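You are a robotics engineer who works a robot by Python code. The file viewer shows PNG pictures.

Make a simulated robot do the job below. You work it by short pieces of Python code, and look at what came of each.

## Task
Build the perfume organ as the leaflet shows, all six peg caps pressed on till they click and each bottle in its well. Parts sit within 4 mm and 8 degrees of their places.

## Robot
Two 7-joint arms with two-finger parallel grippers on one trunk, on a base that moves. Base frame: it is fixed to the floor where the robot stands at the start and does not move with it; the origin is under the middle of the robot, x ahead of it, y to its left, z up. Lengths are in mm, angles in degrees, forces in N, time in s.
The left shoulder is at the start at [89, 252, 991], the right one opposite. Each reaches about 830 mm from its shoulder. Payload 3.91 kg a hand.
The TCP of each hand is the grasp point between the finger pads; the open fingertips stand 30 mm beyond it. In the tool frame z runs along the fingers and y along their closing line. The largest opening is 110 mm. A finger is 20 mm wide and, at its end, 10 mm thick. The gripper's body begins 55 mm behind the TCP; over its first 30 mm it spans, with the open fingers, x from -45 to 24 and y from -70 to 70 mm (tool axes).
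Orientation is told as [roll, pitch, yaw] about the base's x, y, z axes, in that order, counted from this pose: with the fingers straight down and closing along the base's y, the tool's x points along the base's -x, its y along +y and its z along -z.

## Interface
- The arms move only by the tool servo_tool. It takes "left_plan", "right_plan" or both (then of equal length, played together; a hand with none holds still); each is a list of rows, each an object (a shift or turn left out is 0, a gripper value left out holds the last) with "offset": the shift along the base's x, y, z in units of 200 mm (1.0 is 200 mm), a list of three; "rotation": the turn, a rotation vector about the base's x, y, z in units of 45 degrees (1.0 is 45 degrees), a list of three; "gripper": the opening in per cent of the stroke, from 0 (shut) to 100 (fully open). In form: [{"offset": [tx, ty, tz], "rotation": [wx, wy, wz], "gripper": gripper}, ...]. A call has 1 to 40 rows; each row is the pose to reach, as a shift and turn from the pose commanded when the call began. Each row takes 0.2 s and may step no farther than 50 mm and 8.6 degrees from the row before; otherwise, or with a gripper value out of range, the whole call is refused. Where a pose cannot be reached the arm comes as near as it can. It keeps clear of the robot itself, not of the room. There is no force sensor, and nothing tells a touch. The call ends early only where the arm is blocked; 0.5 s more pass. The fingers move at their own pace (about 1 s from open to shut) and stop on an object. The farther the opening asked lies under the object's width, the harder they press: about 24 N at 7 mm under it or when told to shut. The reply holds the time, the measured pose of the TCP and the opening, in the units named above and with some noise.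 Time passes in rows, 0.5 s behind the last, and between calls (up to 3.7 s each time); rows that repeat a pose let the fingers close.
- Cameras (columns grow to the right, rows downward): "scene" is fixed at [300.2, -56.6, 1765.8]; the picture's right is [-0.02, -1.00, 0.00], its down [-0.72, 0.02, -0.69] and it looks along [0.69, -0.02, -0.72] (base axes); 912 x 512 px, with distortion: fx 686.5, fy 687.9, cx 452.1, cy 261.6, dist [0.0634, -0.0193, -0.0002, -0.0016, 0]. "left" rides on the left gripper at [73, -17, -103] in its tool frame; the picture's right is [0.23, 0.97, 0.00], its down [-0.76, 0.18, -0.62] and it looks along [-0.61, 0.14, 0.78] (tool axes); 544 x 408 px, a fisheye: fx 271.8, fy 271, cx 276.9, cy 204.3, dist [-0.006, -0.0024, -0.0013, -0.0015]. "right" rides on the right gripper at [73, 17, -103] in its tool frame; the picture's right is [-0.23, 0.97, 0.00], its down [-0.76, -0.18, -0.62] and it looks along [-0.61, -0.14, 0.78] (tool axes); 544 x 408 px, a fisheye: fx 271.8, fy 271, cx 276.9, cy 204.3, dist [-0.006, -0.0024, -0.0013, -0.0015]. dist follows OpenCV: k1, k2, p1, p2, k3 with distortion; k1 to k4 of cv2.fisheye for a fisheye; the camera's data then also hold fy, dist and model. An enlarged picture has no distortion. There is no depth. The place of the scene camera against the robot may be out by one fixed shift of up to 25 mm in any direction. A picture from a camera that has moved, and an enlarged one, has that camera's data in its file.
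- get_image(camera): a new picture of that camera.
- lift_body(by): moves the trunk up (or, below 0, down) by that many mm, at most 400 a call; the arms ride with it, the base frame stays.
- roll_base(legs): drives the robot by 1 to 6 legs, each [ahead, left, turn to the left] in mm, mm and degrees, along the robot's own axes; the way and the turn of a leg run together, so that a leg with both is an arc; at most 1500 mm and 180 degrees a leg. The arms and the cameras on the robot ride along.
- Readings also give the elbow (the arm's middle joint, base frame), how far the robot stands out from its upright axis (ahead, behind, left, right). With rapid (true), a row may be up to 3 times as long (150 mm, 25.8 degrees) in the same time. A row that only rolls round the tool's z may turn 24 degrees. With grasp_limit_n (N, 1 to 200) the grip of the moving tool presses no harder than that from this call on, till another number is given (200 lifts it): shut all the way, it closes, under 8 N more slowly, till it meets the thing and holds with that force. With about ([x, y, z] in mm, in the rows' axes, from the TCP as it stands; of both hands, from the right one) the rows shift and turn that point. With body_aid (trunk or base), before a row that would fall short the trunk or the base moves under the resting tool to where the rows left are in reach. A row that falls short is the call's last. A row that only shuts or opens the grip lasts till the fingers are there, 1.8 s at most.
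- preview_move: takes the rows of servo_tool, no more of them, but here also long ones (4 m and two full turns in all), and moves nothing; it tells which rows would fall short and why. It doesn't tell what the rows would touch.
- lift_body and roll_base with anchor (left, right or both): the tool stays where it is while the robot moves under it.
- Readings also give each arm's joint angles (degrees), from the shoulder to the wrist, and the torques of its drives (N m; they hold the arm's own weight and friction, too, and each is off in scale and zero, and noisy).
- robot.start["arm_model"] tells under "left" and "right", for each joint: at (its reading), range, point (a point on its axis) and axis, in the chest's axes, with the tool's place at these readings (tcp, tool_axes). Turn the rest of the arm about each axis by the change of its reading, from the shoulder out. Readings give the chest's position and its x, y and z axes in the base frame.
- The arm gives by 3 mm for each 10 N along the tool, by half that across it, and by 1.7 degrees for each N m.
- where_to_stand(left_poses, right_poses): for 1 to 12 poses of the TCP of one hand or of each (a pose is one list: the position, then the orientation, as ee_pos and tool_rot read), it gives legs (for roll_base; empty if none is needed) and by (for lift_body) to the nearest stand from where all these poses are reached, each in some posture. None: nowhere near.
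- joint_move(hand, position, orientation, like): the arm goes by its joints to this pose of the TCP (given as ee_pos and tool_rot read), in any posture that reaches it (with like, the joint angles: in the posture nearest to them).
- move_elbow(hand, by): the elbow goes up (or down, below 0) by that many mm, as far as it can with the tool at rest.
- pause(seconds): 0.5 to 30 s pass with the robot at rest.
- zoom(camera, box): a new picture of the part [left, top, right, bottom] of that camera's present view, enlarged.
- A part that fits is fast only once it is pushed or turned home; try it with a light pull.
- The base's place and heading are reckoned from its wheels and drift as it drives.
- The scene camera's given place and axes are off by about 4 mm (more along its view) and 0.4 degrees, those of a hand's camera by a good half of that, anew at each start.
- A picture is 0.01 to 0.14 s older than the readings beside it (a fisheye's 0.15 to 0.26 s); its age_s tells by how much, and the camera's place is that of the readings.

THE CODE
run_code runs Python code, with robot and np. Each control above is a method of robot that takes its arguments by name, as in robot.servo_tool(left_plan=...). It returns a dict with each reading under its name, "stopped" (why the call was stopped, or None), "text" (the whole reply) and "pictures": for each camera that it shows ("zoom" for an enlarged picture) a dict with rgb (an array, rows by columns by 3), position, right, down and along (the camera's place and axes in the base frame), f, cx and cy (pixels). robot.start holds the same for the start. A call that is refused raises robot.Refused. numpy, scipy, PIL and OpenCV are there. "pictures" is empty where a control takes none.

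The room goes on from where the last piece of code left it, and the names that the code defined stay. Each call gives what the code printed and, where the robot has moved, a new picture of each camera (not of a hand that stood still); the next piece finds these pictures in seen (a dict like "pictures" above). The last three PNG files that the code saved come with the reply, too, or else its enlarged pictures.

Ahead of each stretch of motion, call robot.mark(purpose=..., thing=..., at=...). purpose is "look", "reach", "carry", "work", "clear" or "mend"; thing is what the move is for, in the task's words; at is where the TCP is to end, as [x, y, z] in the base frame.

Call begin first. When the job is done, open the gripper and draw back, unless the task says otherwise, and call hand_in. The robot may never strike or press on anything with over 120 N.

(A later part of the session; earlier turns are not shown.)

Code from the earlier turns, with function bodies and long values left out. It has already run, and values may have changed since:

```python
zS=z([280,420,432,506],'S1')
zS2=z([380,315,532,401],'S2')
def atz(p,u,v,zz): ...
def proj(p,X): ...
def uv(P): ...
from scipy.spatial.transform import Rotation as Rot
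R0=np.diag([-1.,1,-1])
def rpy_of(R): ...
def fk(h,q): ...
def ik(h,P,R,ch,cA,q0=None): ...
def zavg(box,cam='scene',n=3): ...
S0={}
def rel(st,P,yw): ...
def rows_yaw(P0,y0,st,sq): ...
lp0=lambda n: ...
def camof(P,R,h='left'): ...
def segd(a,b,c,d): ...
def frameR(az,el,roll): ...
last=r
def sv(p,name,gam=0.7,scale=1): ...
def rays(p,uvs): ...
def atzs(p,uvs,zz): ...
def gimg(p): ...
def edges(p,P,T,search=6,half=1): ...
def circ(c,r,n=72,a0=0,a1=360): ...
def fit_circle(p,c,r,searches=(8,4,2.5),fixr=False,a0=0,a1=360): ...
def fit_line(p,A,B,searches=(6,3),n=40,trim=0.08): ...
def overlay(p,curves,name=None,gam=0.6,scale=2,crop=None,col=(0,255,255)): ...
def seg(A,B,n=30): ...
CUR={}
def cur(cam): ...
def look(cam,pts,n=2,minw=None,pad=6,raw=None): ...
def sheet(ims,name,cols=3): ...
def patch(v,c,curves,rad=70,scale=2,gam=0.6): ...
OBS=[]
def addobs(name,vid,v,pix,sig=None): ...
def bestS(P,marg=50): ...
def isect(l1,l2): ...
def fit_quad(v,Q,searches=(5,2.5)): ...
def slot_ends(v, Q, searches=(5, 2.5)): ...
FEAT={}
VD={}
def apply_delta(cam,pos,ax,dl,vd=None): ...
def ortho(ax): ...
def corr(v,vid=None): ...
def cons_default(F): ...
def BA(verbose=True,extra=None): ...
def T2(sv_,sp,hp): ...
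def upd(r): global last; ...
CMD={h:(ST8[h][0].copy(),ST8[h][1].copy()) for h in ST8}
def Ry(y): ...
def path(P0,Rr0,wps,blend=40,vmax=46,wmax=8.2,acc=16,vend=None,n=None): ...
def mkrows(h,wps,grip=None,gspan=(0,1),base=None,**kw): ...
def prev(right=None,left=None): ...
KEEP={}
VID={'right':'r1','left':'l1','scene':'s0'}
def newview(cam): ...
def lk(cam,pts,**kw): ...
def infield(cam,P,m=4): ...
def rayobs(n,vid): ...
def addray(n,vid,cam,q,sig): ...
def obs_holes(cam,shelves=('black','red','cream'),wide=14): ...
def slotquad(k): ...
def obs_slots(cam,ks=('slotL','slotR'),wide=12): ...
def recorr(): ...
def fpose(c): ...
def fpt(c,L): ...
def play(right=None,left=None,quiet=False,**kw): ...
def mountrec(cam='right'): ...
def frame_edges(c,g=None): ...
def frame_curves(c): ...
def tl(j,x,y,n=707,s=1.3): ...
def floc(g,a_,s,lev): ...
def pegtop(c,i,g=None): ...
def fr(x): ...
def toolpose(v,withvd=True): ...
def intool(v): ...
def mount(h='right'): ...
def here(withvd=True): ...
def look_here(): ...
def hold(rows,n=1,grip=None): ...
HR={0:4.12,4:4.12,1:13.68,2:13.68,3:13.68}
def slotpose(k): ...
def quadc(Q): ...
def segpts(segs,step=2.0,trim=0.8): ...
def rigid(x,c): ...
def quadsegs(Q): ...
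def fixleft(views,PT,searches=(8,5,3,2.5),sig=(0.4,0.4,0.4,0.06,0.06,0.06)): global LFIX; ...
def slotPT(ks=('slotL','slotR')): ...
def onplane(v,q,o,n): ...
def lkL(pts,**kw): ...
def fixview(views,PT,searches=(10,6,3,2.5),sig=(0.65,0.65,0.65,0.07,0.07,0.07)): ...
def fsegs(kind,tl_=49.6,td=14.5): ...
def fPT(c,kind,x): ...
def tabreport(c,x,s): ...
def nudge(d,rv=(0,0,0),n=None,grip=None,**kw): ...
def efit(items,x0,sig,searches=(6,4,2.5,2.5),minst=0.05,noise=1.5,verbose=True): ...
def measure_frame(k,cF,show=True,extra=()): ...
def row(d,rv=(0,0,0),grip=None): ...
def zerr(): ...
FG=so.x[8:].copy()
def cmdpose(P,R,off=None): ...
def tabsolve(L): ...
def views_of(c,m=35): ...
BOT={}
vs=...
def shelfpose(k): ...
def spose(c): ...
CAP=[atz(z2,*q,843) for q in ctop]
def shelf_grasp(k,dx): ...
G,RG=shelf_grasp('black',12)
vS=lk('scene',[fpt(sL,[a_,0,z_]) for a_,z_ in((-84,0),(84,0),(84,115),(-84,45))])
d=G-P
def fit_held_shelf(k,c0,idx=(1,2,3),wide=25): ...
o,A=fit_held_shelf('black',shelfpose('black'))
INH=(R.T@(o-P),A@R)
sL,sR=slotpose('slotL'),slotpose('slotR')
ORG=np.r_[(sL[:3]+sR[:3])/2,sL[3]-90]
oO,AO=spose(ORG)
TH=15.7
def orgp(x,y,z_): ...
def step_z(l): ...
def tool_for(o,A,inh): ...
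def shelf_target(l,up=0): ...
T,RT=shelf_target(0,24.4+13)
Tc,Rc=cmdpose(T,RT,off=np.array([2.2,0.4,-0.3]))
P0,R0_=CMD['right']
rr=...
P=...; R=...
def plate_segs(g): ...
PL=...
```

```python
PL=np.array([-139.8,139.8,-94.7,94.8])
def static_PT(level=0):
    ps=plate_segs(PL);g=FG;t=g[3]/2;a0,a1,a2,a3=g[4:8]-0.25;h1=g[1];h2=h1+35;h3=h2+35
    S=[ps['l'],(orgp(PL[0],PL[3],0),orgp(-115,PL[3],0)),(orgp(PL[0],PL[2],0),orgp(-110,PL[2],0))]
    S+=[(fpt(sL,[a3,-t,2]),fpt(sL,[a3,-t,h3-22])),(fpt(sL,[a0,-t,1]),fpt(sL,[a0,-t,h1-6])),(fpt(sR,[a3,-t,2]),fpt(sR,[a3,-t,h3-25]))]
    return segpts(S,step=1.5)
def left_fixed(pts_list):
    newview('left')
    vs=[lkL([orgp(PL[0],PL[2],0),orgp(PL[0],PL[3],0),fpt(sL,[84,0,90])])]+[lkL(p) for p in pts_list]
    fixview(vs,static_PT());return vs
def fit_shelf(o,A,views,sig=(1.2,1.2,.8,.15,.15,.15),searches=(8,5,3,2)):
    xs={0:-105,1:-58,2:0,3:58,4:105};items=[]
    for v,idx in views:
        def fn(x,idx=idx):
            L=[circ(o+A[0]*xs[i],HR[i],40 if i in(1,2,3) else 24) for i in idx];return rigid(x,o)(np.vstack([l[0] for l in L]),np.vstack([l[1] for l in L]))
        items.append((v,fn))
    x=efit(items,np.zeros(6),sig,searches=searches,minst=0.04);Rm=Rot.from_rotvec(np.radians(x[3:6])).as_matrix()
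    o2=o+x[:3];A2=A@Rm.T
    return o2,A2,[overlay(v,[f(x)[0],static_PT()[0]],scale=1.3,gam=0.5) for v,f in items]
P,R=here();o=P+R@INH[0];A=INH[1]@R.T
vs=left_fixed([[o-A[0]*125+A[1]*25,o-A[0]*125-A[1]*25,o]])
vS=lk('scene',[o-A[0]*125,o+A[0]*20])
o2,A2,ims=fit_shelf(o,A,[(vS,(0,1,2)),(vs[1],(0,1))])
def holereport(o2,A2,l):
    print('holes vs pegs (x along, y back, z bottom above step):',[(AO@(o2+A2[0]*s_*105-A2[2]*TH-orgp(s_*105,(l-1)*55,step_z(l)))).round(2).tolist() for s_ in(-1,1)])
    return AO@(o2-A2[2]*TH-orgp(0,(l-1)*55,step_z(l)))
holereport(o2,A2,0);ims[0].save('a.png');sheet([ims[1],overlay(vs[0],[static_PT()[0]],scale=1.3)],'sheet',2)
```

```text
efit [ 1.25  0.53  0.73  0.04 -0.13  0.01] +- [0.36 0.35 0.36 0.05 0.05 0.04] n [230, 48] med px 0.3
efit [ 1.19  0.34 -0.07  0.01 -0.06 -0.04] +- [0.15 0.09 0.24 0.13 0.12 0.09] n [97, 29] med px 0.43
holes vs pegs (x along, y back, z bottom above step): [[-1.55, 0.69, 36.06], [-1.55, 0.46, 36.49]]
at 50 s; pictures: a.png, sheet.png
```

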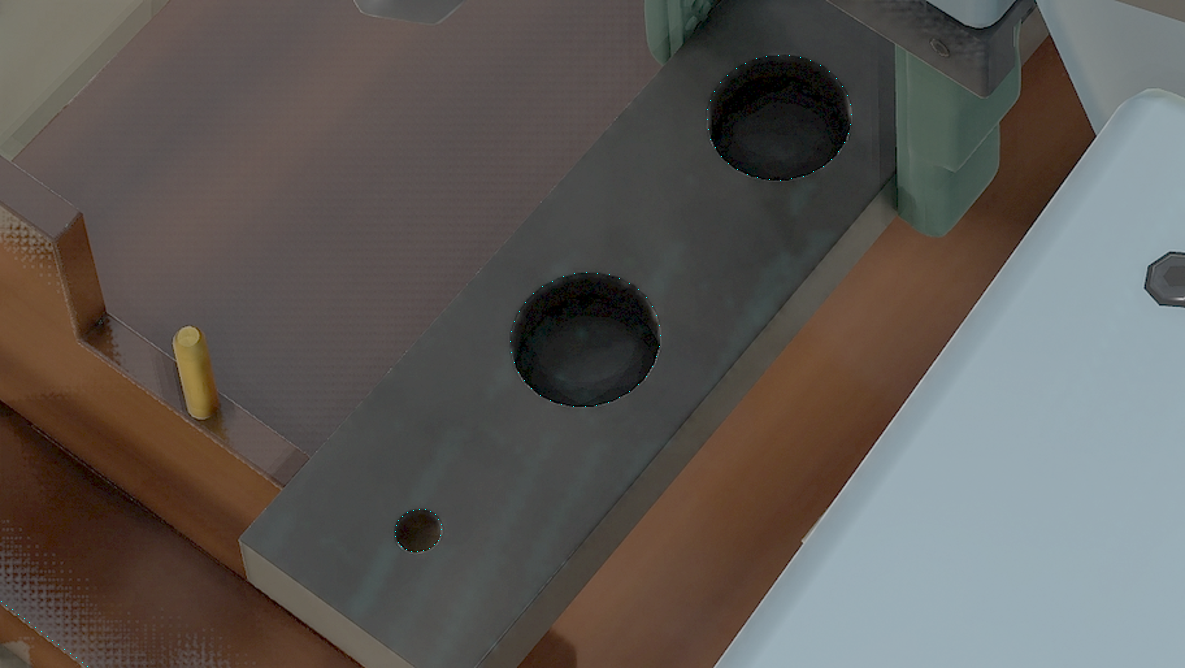

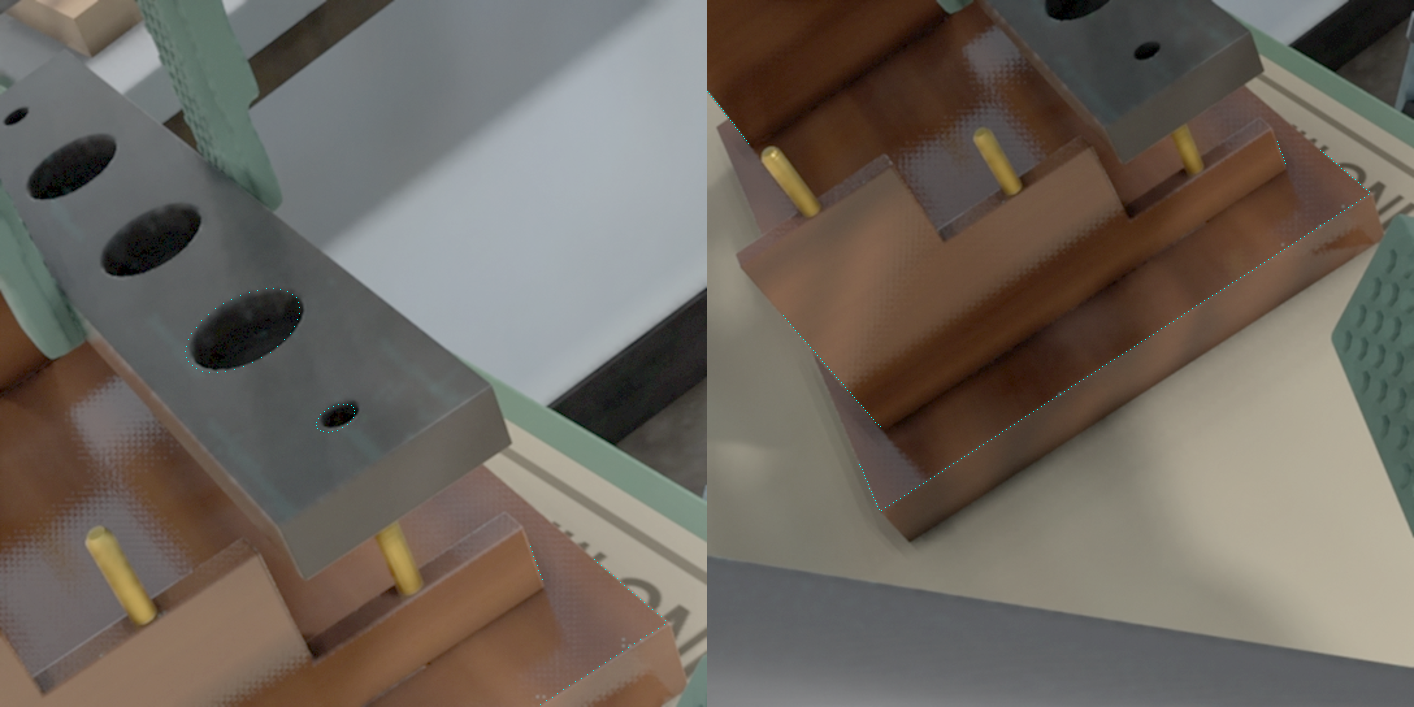

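```python
def seat_shelf(dx,dy,h,k):
    d=AO[0]*dx+AO[1]*dy;e0=zerr()
    a_=h-24.4
    play([row(d*0.7+[0,0,-a_*0.25]),row(d+[0,0,-a_*0.7]),row(d+[0,0,-a_]),row(d+[0,0,-a_-3.5]),row(d+[0,0,-a_-7])])
    e=zerr();print('z lag',e0,e)
    if e<2.3:
        play([row([0,0,-z_]) for z_ in(4,10,15,18,19.4)]);print('z lag',zerr());return True
    return False
ok_=seat_shelf(1.5,-0.45,36.2,'black')
P,R=look_here();newview('scene');o=P+R@INH[0];A=INH[1]@R.T
vs=left_fixed([[o-A[0]*125+A[1]*25,o-A[0]*125-A[1]*25,o]])
vS=lk('scene',[o-A[0]*125,o+A[0]*20])
o2,A2,ims=fit_shelf(o,A,[(vS,(0,1,2)),(vs[1],(1,))])
holereport(o2,A2,0);ims[0].save('a.png');ims[1].save('b.png')
```

```text
right t 51.2 n 5 pos [839.3 -30.4 909.3] rpy [0.2, -0.1, -38.6] err [ 0.28 -0.69 -1.43] [-0.04 -0.25  0.11] open 49.9 q [112.8, 3.5, -105.9, 120.6, -97.7, 76.2, 31.3] chest [729.2, -244.4, 1189.2]
z lag -0.8822417933529323 -0.771453074166061
right t 52.4 n 5 pos [838.8 -30.6 893.1] rpy [0.2, -0.1, -38.6] err [-0.22 -0.89  1.77] [-0.04 -0.25  0.11] open 49.9 q [111.1, 3.1, -107.8, 119.7, -100.0, 75.3, 31.3] chest [729.1, -244.7, 1189.3]
z lag 1.6973902674740202
r14 cam-TCP [840.28 -29.99 892.35] [  0.33   0.   -38.56] minus CMD [ 1.26 -0.28  1.02] [ 0.13 -0.25  0.14] minus reading [ 1.48  0.61 -0.75]
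efit [ 1.23  0.31  0.36  0.05 -0.12 -0.01] +- [0.36 0.35 0.37 0.05 0.05 0.04] n [224, 69] med px 0.39
efit [ 0.39  1.26 -0.29 -0.01 -0.09  0.01] +- [0.15 0.09 0.25 0.14 0.13 0.1 ] n [93, 24] med px 0.44
holes vs pegs (x along, y back, z bottom above step): [[0.77, -0.22, -0.09], [0.77, -0.03, 0.51]]
at 52 s; pictures: scene, right, a.png, b.png
```

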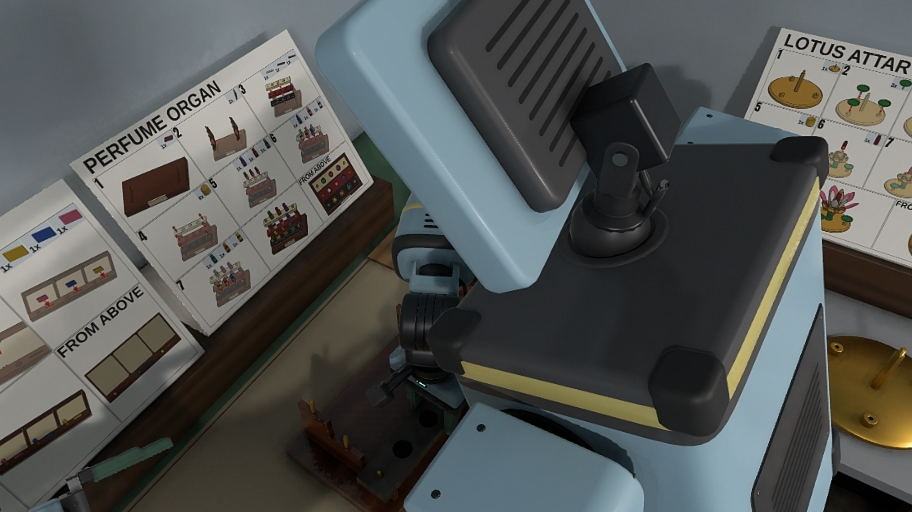

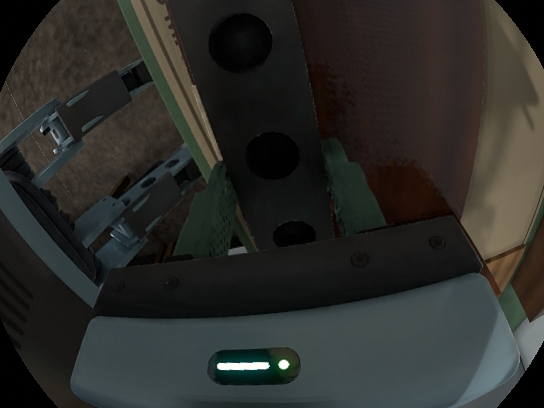

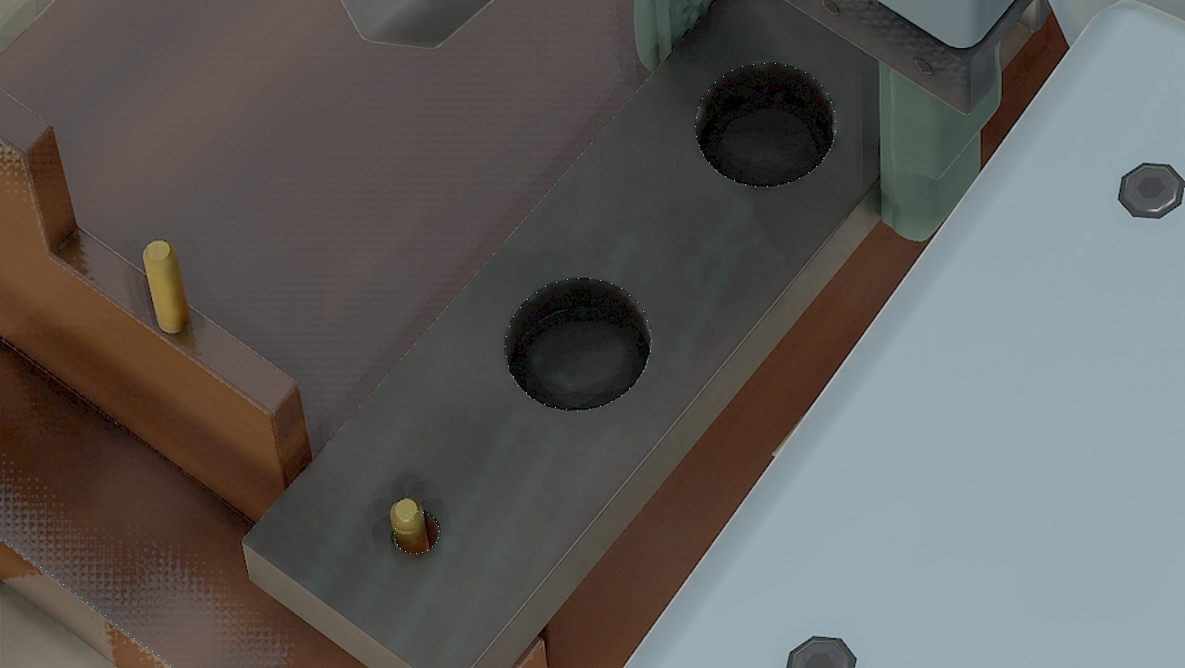

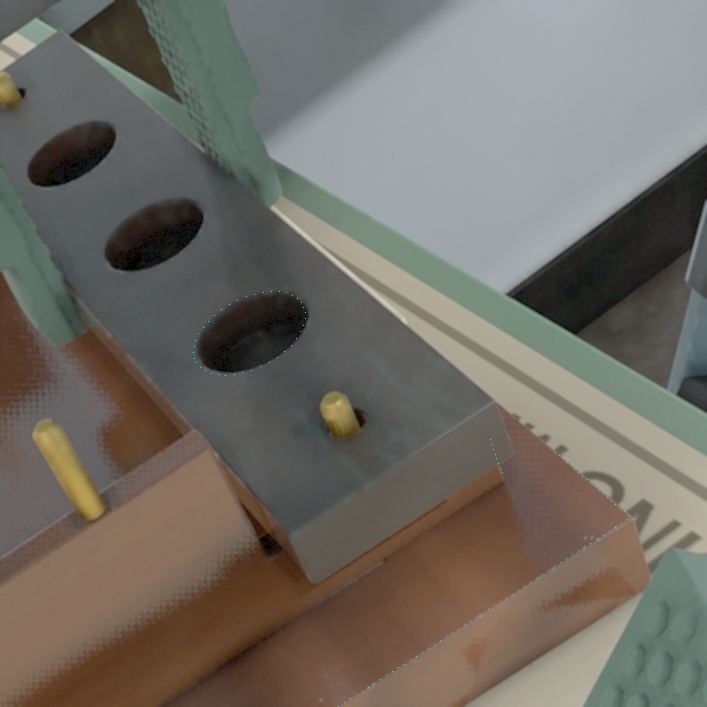

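```python
SHELF={'black':(o2,A2)}
def release(open_,relief,thing,top=1000.):
    P0,R0_=CMD['right']
    robot.mark(purpose='clear',thing=thing,at=[float(P0[0]),float(P0[1]),float(top)])
    play([row([0,0,relief],grip=open_),row([0,0,relief],grip=open_)],quiet=True)
def fetch_shelf(k,dx,open_):
    G,RG=shelf_grasp(k,dx);Gc,Rc=cmdpose(G,RG,off=np.array([1.6,0.6,-0.4]));P0,R0_=CMD['right']
    rr=hold(mkrows('right',[([P0[0],P0[1],1000],R0_),([Gc[0]*.75+P0[0]*.25,Gc[1]*.75+P0[1]*.25,1000],Rc),([Gc[0],Gc[1],940],Rc),(Gc,Rc)],blend=[40,50,30],grip=open_),1,0)
    if prev(rr):
        robot.mark(purpose='reach',thing=k+' shelf',at=[float(a) for a in G])
        play(rr);look_here()
        o,A=fit_held_shelf(k,shelfpose(k),wide=30);P,R=here();inh=(R.T@(o-P),A@R);print('shelf in tool',inh[0],Rot.from_matrix(inh[1]@R0).as_rotvec(degrees=True));return inh
release(58,1.5,'black shelf')
INH=fetch_shelf('red',0,58)
```

```text
every row is in reach
right t 57.5 n 17 pos [1209.2 -149.3  859.7] rpy [0.2, -0.3, -25.1] err [ 1.87  0.03 -0.96] [-0.05 -0.31  0.01] open 49.4 q [109.5, 68.8, -111.9, 120.5, -104.1, 69.7, -45.9] chest [727.3, -245.0, 1187.7]
r15 cam-TCP [1208.73 -149.24  860.22] [  0.18  -0.02 -24.94] minus CMD [ 1.4   0.09 -0.44] [ 0.06 -0.05  0.17] minus reading [-0.47  0.06  0.52]
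efit [-0.32 -1.    0.74  0.31 -0.33  0.04  0.01] +- [0.04 0.04 0.1  0.25 0.15 0.04 0.02] n [54, 57, 37] med px 0.43
shelf in tool [-0.09 -0.55 17.72] [-0.24  0.15  0.03]
at 58 s; pictures: scene, right, wells.png
```

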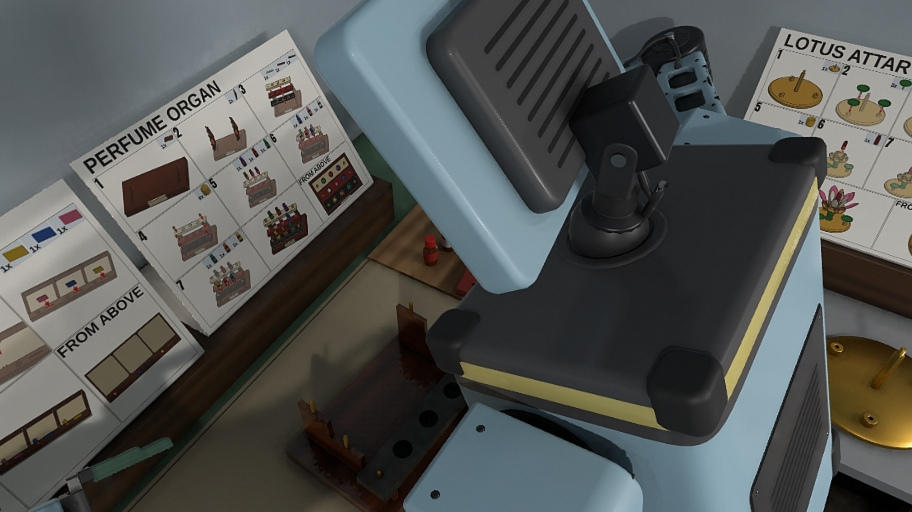

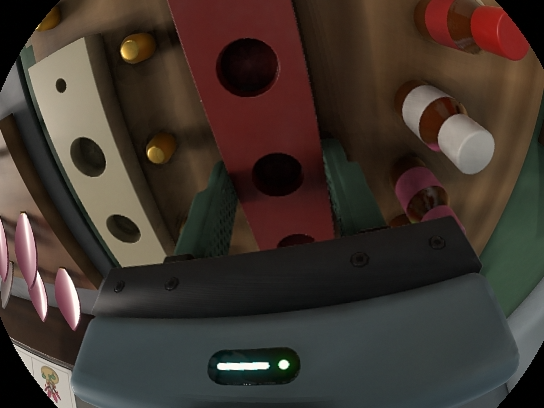

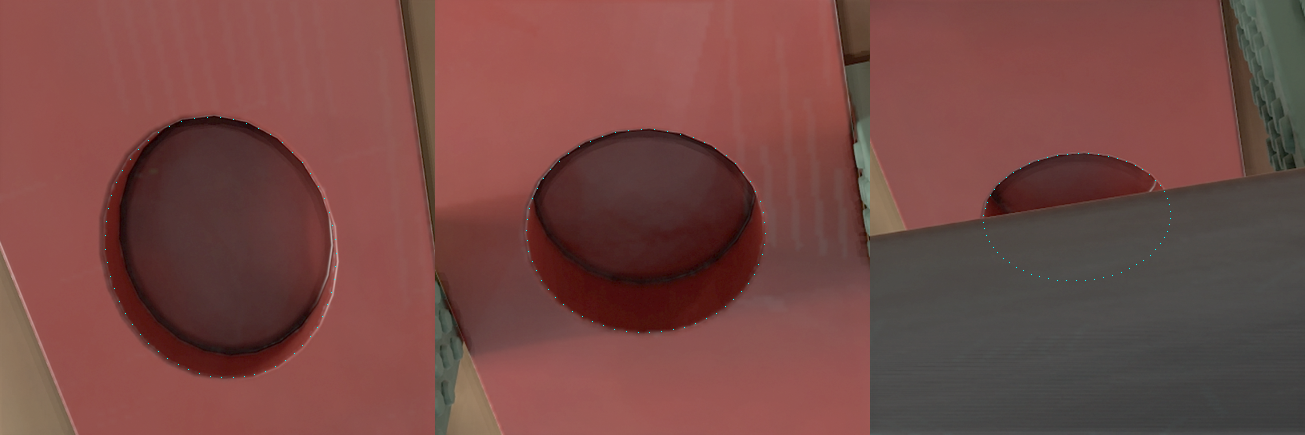

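```python
obs_holes('right',shelves=('cream',),wide=20);SD=BA(False);recorr();corr(CUR['right']);print(VD[VID['right']],here()[0]-CMD['right'][0])
KEEP['r15']=[corr(dict(zavg(b,'right'),cam='right',vid=VID['right'])) for b in ([92,5,182,95],[115,105,205,195],[15,0,105,80],[390,70,510,190])]
def carry_shelf(k,l,via_z):
    T,RT=shelf_target(l,24.4+13);Tc,Rc=cmdpose(T,RT,off=np.array([1.4,1.1,-0.9]));P0,R0_=CMD['right']
    rr=mkrows('right',[([P0[0],P0[1],955],R0_),([P0[0]*.65+Tc[0]*.35,P0[1]*.65+Tc[1]*.35,via_z],Rc),([Tc[0],Tc[1],via_z],Rc),(Tc,Rc)],blend=[40,50,30],acc=14)
    if prev(rr):
        robot.mark(purpose='carry',thing=k+' shelf',at=[float(a) for a in shelf_target(l)[0]])
        play(rr);return meas_shelf(l)
def meas_shelf(l,lidx=(1,)):
    P,R=look_here();newview('scene');o=P+R@INH[0];A=INH[1]@R.T
    vs=left_fixed([[o-A[0]*125+A[1]*25,o-A[0]*125-A[1]*25,o]])
    vS=lk('scene',[o-A[0]*125,o+A[0]*20])
    o2,A2,ims=fit_shelf(o,A,[(vS,(0,1,2)),(vs[1],lidx)])
    d=holereport(o2,A2,l);ims[0].save('a.png');ims[1].save('b.png');return o2,A2,d
o2,A2,d=carry_shelf('red',1,1012)
```

```text
cream0 BAD [-0.8  -1.19  0.  ] 4.38 0.044 90
cream1 BAD [-0.27 -1.46  0.  ] 14.12 0.05 89
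cream2 BAD [ 0.33 -1.71  0.  ] 14.08 0.063 90
Traceback (most recent call last):
  File "code66", line 2, in <module>
    obs_holes('right',shelves=('cream',),wide=20);SD=BA(False);recorr();corr(CUR['right']);print(VD[VID['right']],here()[0]-CMD['right'][0])
                                                                                                 ~~^^^^^^^^^^^^^^
KeyError: 'r15'
at 58 s; pictures: 604_zoom.png, 605_zoom.png, 606_zoom.png
```

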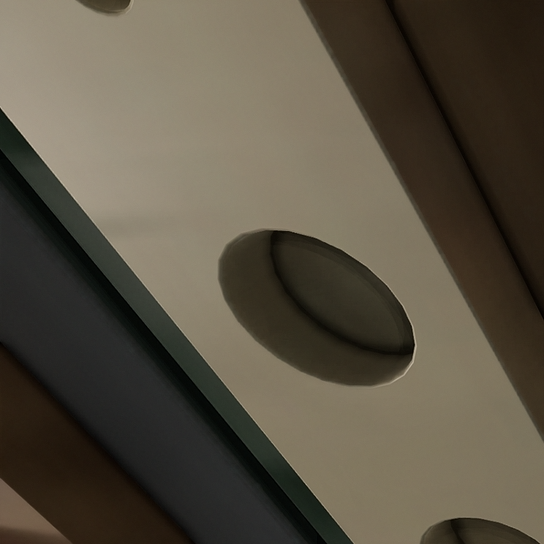

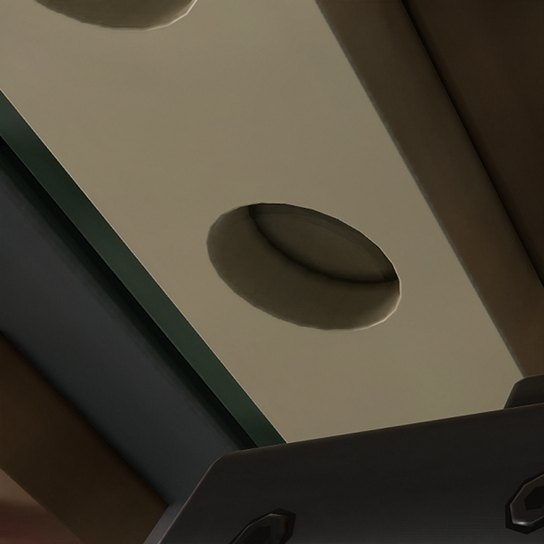

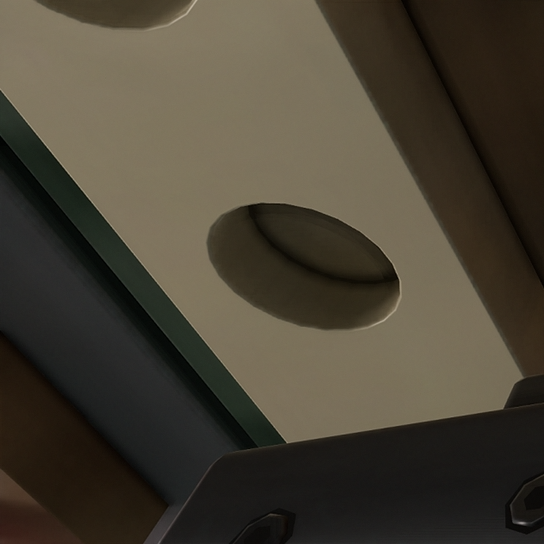

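```python
def obs_holes(cam,shelves=('black','red','cream'),wide=14):
    for k in shelves:
        for i in range(5):
            n=f'{k}{i}';c=FEAT[n];r0=HR[i]
            if not infield(cam,c,8) or (cam!='scene' and proj(CUR[cam],[c])[0][1]>250): continue
            v=lk(cam,circ(c,r0+3,8)[0]);res=fit_circle(v,c,r0,searches=(wide,8,4,2.5))
            good=res is not None and abs(res[1]-r0)<0.55 and res[2]<0.09 and res[3]>70
            if res is not None: print(n,'ok' if good else 'BAD',res[0]-c,round(res[1],2),round(res[2],3),res[3])
            if good: addobs(n,VID[cam],v,proj(v,[res[0]])[0])
obs_holes('right',shelves=('cream',),wide=20);SD=BA(False);recorr();corr(CUR['right']);print(VD.get(VID['right']),here()[0]-CMD['right'][0])
sL,sR=slotpose('slotL'),slotpose('slotR');ORG=np.r_[(sL[:3]+sR[:3])/2,sL[3]-90];oO,AO=spose(ORG);print(ORG)
KEEP['r15']=[corr(dict(zavg(b,'right'),cam='right',vid=VID['right'])) for b in ([92,5,182,95],[115,105,205,195],[15,0,105,80],[390,70,510,190])]
def carry_shelf(k,l,via_z):
    T,RT=shelf_target(l,24.4+13);Tc,Rc=cmdpose(T,RT,off=np.array([1.4,1.1,-0.9]));P0,R0_=CMD['right']
    rr=mkrows('right',[([P0[0],P0[1],955],R0_),([P0[0]*.65+Tc[0]*.35,P0[1]*.65+Tc[1]*.35,via_z],Rc),([Tc[0],Tc[1],via_z],Rc),(Tc,Rc)],blend=[40,50,30],acc=14)
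    if prev(rr):
        robot.mark(purpose='carry',thing=k+' shelf',at=[float(a) for a in shelf_target(l)[0]])
        play(rr);return meas_shelf(l)
def meas_shelf(l,lidx=(1,)):
    P,R=look_here();newview('scene');o=P+R@INH[0];A=INH[1]@R.T
    vs=left_fixed([[o-A[0]*125+A[1]*25,o-A[0]*125-A[1]*25,o]])
    vS=lk('scene',[o-A[0]*125,o+A[0]*20])
    o2,A2,ims=fit_shelf(o,A,[(vS,(0,1,2)),(vs[1],lidx)])
    d=holereport(o2,A2,l);ims[0].save('a.png');ims[1].save('b.png');return o2,A2,d
o2,A2,d=carry_shelf('red',1,1012)
```

```text
cream0 ok [-0.8  -1.19  0.  ] 4.38 0.044 90
cream1 ok [-0.27 -1.46  0.  ] 14.12 0.056 89
cream2 ok [ 0.33 -1.71  0.  ] 14.08 0.066 90
[ 0.04 -0.02 -1.17  0.01 -0.02 -0.03] [ 1.46  0.06 -1.59]
[865.24  21.72 839.7  -38.65]
every row is in reach
right t 61.0 n 16 pos [864.9  20.8 963.8] rpy [0.0, -0.1, -38.6] err [ 0.7  -0.33 -1.79] [-0.07 -0.29  0.12] open 49.4 q [118.1, 6.0, -99.8, 112.8, -88.1, 79.2, 19.5] chest [728.3, -244.5, 1188.5]
r16 cam-TCP [865.33  21.26 964.7 ] [  0.06   0.1  -38.67] minus CMD [ 1.13  0.12 -0.89] [ 0.1  -0.17  0.05] minus reading [0.43 0.46 0.9 ]
efit [ 1.48  0.4   0.07  0.04 -0.1   0.01] +- [0.39 0.35 0.41 0.05 0.06 0.03] n [225, 14] med px 0.28
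efit [-0.92  0.69  2.35  0.14  0.15  0.01] +- [0.13 0.09 0.18 0.13 0.12 0.09] n [95, 29] med px 0.34
holes vs pegs (x along, y back, z bottom above step): [[-0.78, -0.73, 40.05], [-0.78, -0.85, 39.47]]
at 61 s; pictures: scene, right, a.png, b.png
```

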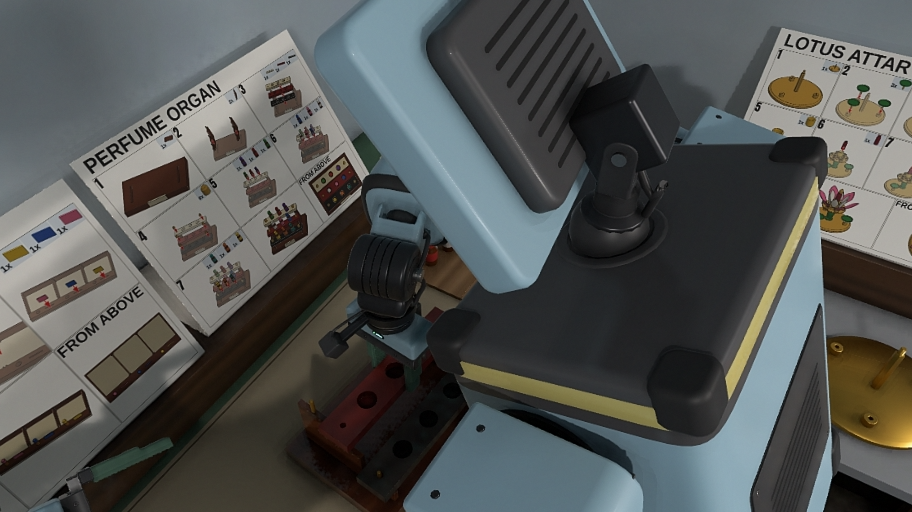

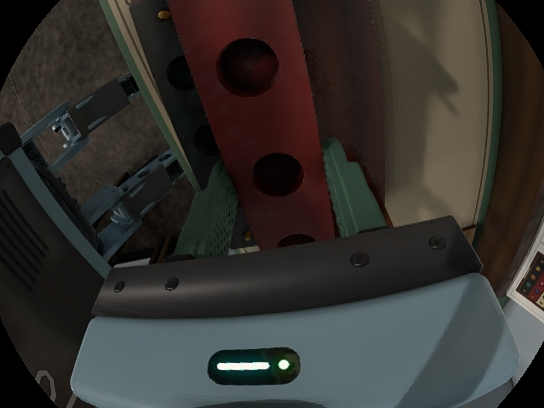

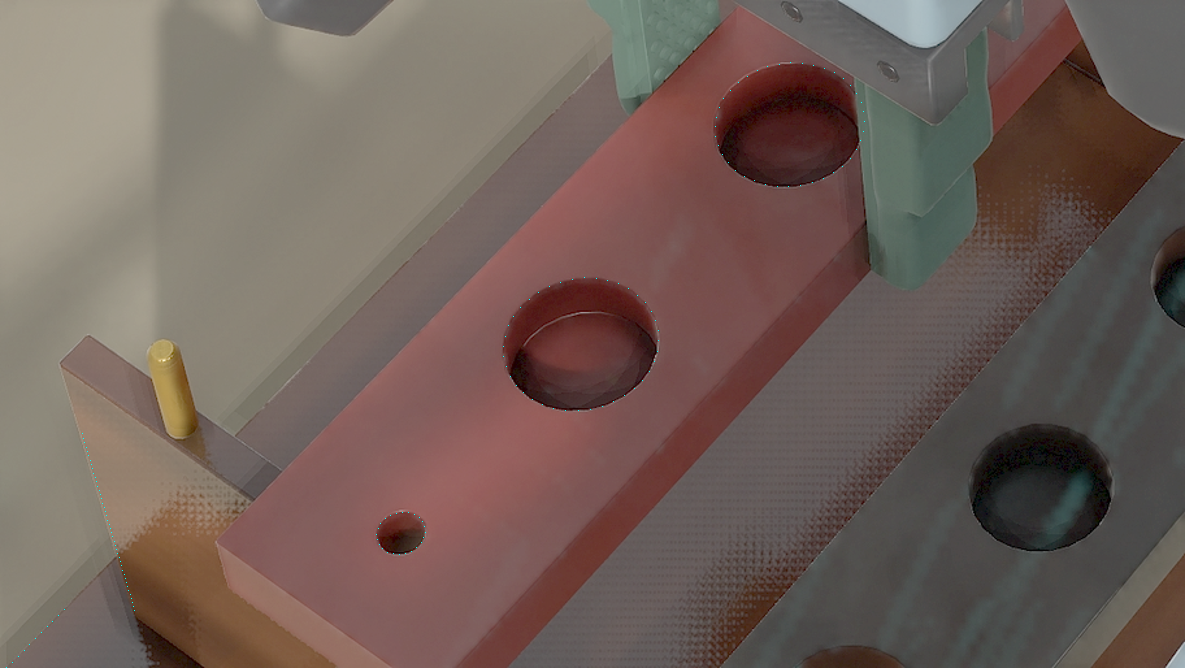

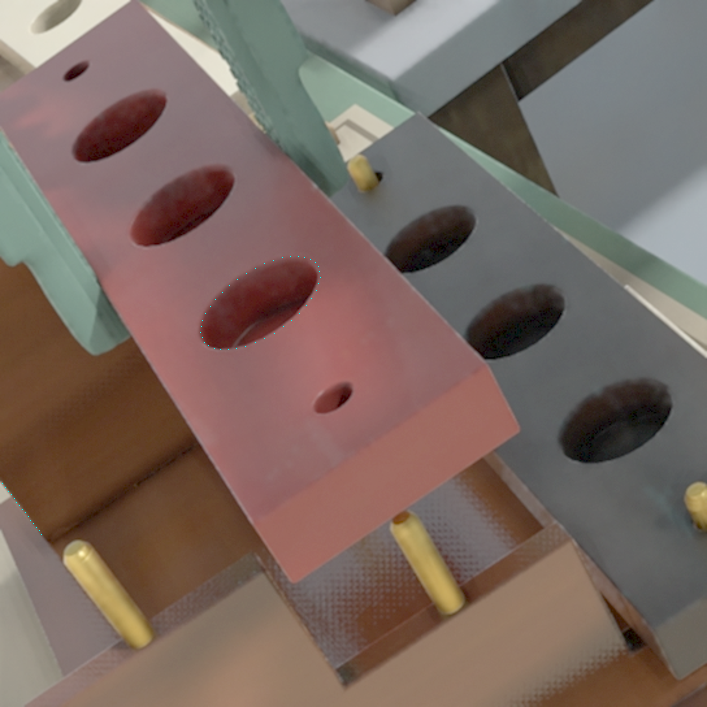

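```python
ok_=seat_shelf(0.6,0.8,39.0,'red')
o2,A2,d=meas_shelf(1)
```

```text
right t 62.4 n 5 pos [866.9  20.9 942.3] rpy [0.0, 0.0, -38.7] err [ 1.74 -0.48 -1.69] [-0.01 -0.21  0.02] open 49.4 q [116.0, 5.8, -102.0, 112.4, -90.8, 77.8, 19.6] chest [728.3, -244.6, 1188.5]
z lag -1.0366351538718845 -1.1185202737244708
right t 63.6 n 5 pos [865.2  21.4 927.7] rpy [0.3, 0.0, -38.8] err [0.04 0.02 3.11] [ 0.22 -0.4  -0.08] open 49.4 q [114.6, 5.4, -103.3, 111.7, -92.7, 76.9, 19.8] chest [727.8, -246.0, 1188.4]
z lag 4.3724501948800025
r17 cam-TCP [866.27  21.92 929.62] [  0.21   0.06 -38.66] minus CMD [1.11 0.54 5.03] [ 0.19 -0.3   0.06] minus reading [1.07 0.52 1.92]
efit [ 1.17  0.32  0.13  0.03 -0.09  0.  ] +- [0.39 0.34 0.4  0.05 0.05 0.04] n [225, 21] med px 0.25
efit [ 0.48  0.95 -1.53 -0.01 -0.09 -0.03] +- [0.15 0.1  0.22 0.14 0.13 0.1 ] n [89, 27] med px 0.39
holes vs pegs (x along, y back, z bottom above step): [[0.59, 1.61, 0.48], [0.59, 1.37, 1.11]]
at 64 s; pictures: scene, right, a.png, b.png
```

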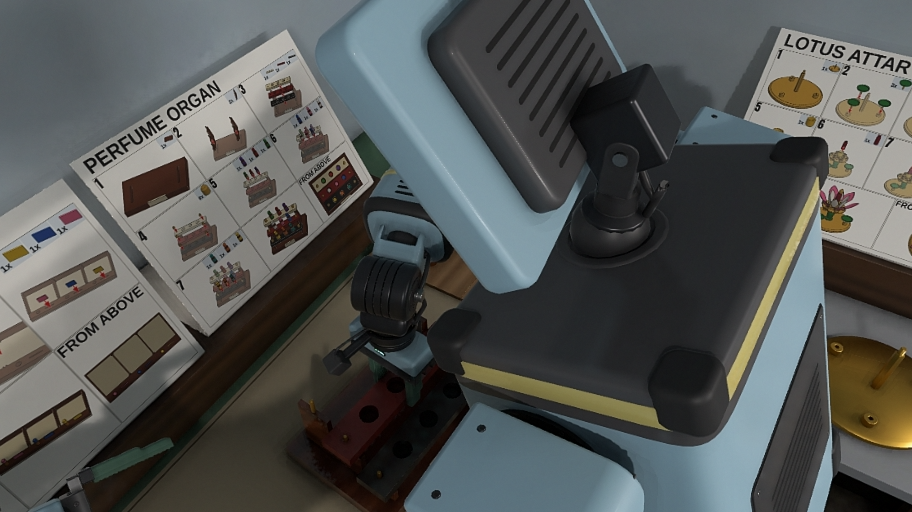

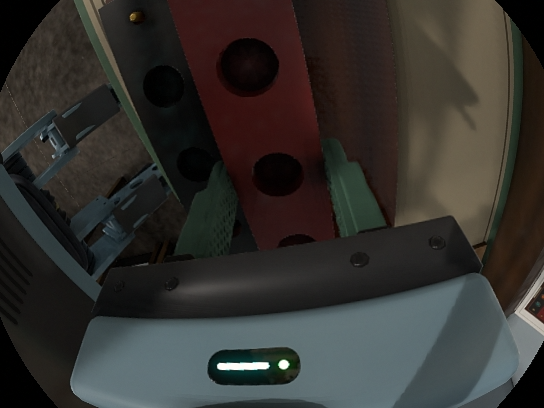

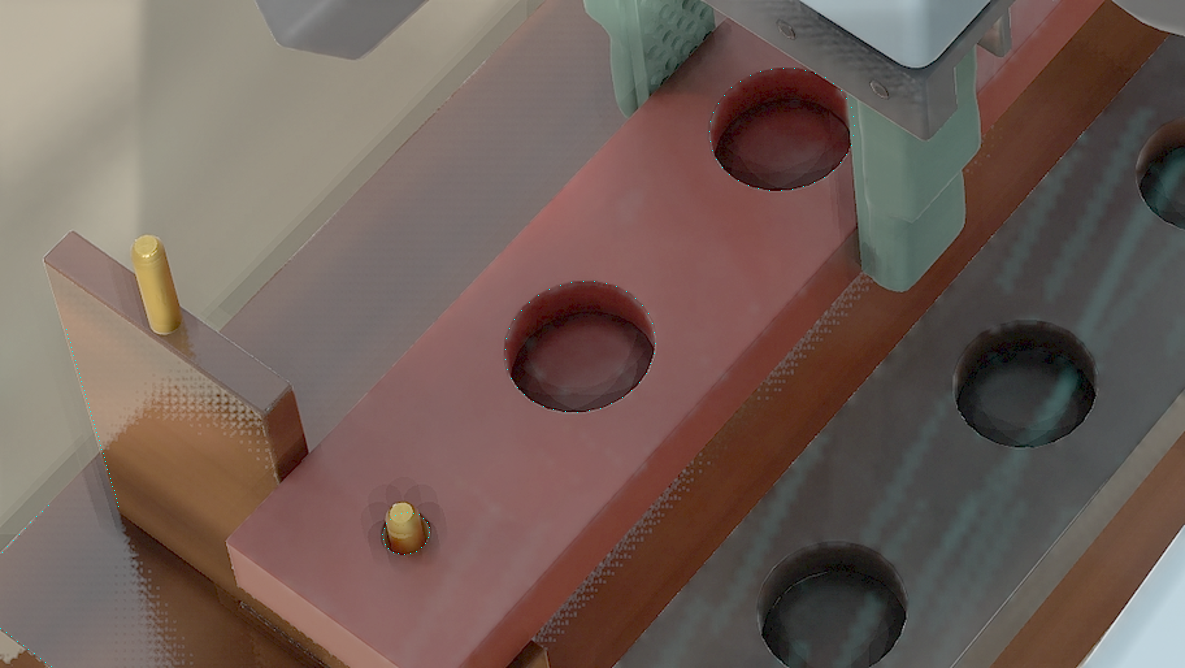

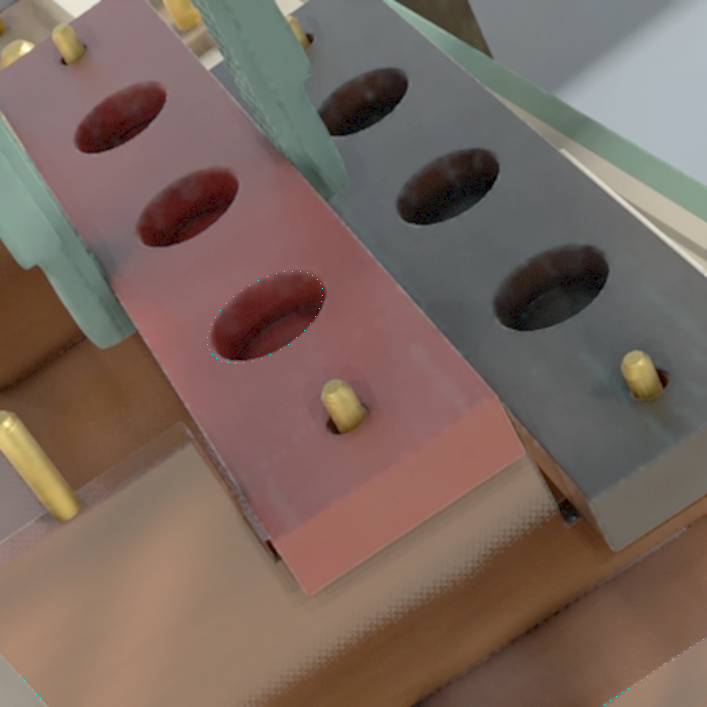

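```python
SHELF['red']=(o2,A2)
release(55,4.5,'red shelf')
INH=fetch_shelf('cream',-18,55)
```

```text
right hand would fall short: row 9, 10, 11, 12, 13, 14, 15, 16 (row 9: joint 4 at its end (1 is at the shoulder); short by 39.0 mm and 1.0 degrees; another posture of the arm reaches the last pose; with body_aid the robot looks for a place from which the rows are in reach)
at 64 s; pictures: scene, right
```

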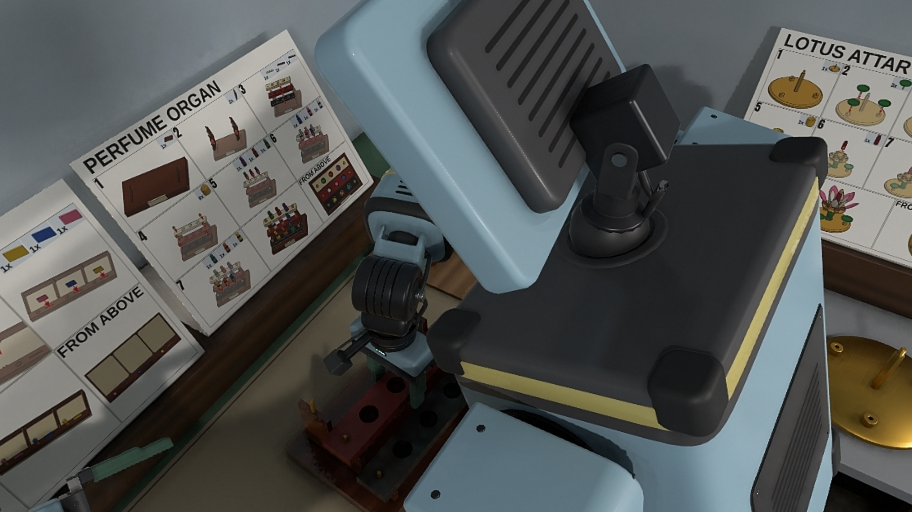

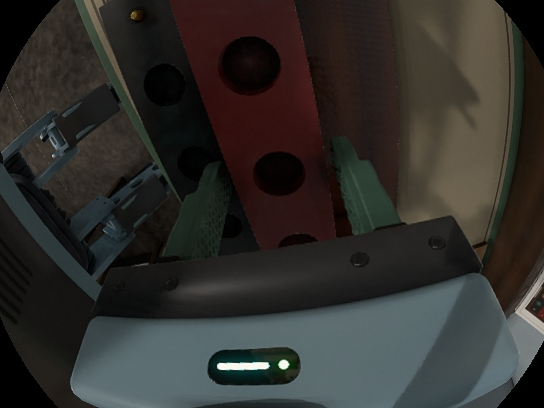

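```python
chN=np.array(last['chest position']);cAN=np.array(last['chest axes']).T;rb=np.array(last['robot x, y, heading']);print(last['trunk travel left (down, up)'])
Rz=Rot.from_euler('z',rb[2],degrees=True).as_matrix()
def chest_at(x,z_,tilt): return np.r_[rb[:2],0]+Rz@[x,0,z_],Rz@Rot.from_euler('y',tilt,degrees=True).as_matrix()
qR=np.array(last['right_joint angles'])
G,RG=shelf_grasp('cream',-18)
tests=[('cream',G,-33),('cream up',G+[0,0,50],-33),('cap4',CAP[4]+[0,0,17],-33),('cap4 up',CAP[4]+[0,0,55],-33),('cap3',CAP[3]+[0,0,17],-33),('yellow',BOT['yellow']+[0,0,15],-33),('cap5',CAP[5]+[0,0,17],-33),
('pegLF',orgp(-105,-55,68),-38),('pegRF',orgp(105,-55,68),-38),('pegRF up',orgp(105,-55,140),-38),('pegLB',orgp(-105,55,138),-38),('botLB',orgp(-58,55,215),-38)]
for nm,(ch,cA) in (('now',(chN,cAN)),('up60',chest_at(10,1249,15))):
    print(nm,uv(ch+cA@[20,-252,0]),(ch+cA@[20,-252,0])[2])
    for n,Pp,yw in tests:
        q,e,mg,el=ik('right',Pp,Ry(yw),ch,cA,qR);print('  ',n,uv(Pp).round(),q.round(),round(e,1))
```

```text
[-441.0, 73.0]
now [ -32.85 -161.8 ] 1180.674
   cream [81. 60.] [  72.   86.  -80.  139. -115.   73.  -36.] 0.0
   cream up [81. 60.] [  69.   89.  -66.  143. -106.   79.  -37.] 0.0
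   cap4 [-52.  52.] [  67.   59.  -75.  144. -123.   94.  -11.] 3.8
   cap4 up [-52.  52.] [  54.   52.  -52.  144. -118.  109.  -16.] 18.8
   cap3 [-12. 109.] [  93.   64.  -98.  135. -114.   79.  -19.] 0.0
   yellow [309. 141.] [ 81.  91. -75.  98. -92.  75. -85.] 0.0
   cap5 [184. 274.] [ 104.   64. -102.   88.  -93.   71.  -68.] 0.0
   pegLF [-423.   88.] [103. -13. -98.  97. -99.  85.  24.] 0.0
   pegRF [-215.   65.] [ 110.   21. -106.  135. -103.   79.   28.] 0.0
   pegRF up [-215.   65.] [ 122.   21. -101.  137.  -89.   78.   28.] 0.0
   pegLB [-411.  198.] [116. -10. -97.  82. -85.  83.   5.] 0.0
   botLB [-365.  192.] [129.  -2. -97.  92. -73.  83.   4.] 0.0
up60 [ -30.55 -182.2 ] 1243.8236190979496
   cream [81. 60.] [  69.   78.  -92.  129. -121.   67.  -35.] 0.0
   cream up [81. 60.] [  80.   82.  -95.  135. -115.   72.  -35.] 0.0
   cap4 [-52.  52.] [  87.   54. -114.  134. -127.   72.   -3.] 0.0
   cap4 up [-52.  52.] [  89.   56. -109.  139. -121.   76.   -4.] 0.0
   cap3 [-12. 109.] [  86.   58. -107.  125. -119.   70.  -19.] 0.0
   yellow [309. 141.] [ 87.  84. -97.  91. -92.  66. -85.] 0.0
   cap5 [184. 274.] [ 81.  57. -87.  76. -99.  70. -72.] 0.0
   pegLF [-423.   88.] [  86.  -13.  -99.   89. -109.   85.   17.] 0.0
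   pegRF [-215.   65.] [  92.   22. -108.  127. -113.   80.   22.] 0.0
   pegRF up [-215.   65.] [ 105.   21. -105.  132. -100.   79.   24.] 0.0
   pegLB [-411.  198.] [ 99. -12. -97.  75. -95.  83.   0.] 0.0
   botLB [-365.  192.] [114.  -3. -99.  88. -81.  81.   3.] 0.0
at 64 s; pictures: none, as the robot has not moved
```

```python
robot.mark(purpose='clear',thing='red shelf',at=[float(CMD['right'][0][0]),float(CMD['right'][0][1]),992.])
Pb=CMD['right'][0].copy()
r=robot.lift_body(by=62,anchor='left');print(r['text']);upd(r)
CMD['right']=(Pb+[0,0,62],CMD['right'][1]);look_here()
```

```text
t: 66.1
left_ee_pos: [630.7, 245.6, 1054.2]
left_tool_rot: [-74.6, 49.1, 46.9]
left_opening: 110.0
left_joint angles: [87.5, 68.3, -102.3, 76.7, -12.7, 95.7, -155.7]
left_joint torques: [10.47, 4.91, 5.95, -0.39, 0.75, 0.47, -0.03]
left_elbow: [350.4, 177.5, 1214.2]
right_ee_pos: [867.3, 20.9, 990.0]
right_tool_rot: [-0.1, 0.1, -38.6]
right_opening: 60.4
right_joint angles: [94.8, 7.5, -97.5, 105.0, -96.7, 83.3, 11.7]
right_joint torques: [16.85, -1.49, 6.89, 1.95, -0.23, 0.04, 0.08]
right_elbow: [1124.7, -140.1, 1219.5]
trunk travel left (down, up): [-503.0, 11.0]
robot x, y, heading: [713.4, -272.0, 54.5]
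stands out: [498.0, 280.0, 624.0, 325.0]
chest position: [704.3, -276.4, 1254.3]
chest axes: [[0.5695, 0.8042, -0.1703], [-0.8161, 0.5779, 0.0], [0.0984, 0.139, 0.9854]]
r18 cam-TCP [866.47  22.46 989.82] [ -0.17   0.14 -38.82] minus CMD [ 1.3   1.08 -1.27] [-0.05  0.   -0.1 ] minus reading [-0.83  1.56 -0.18]
at 66 s; pictures: scene, right
```

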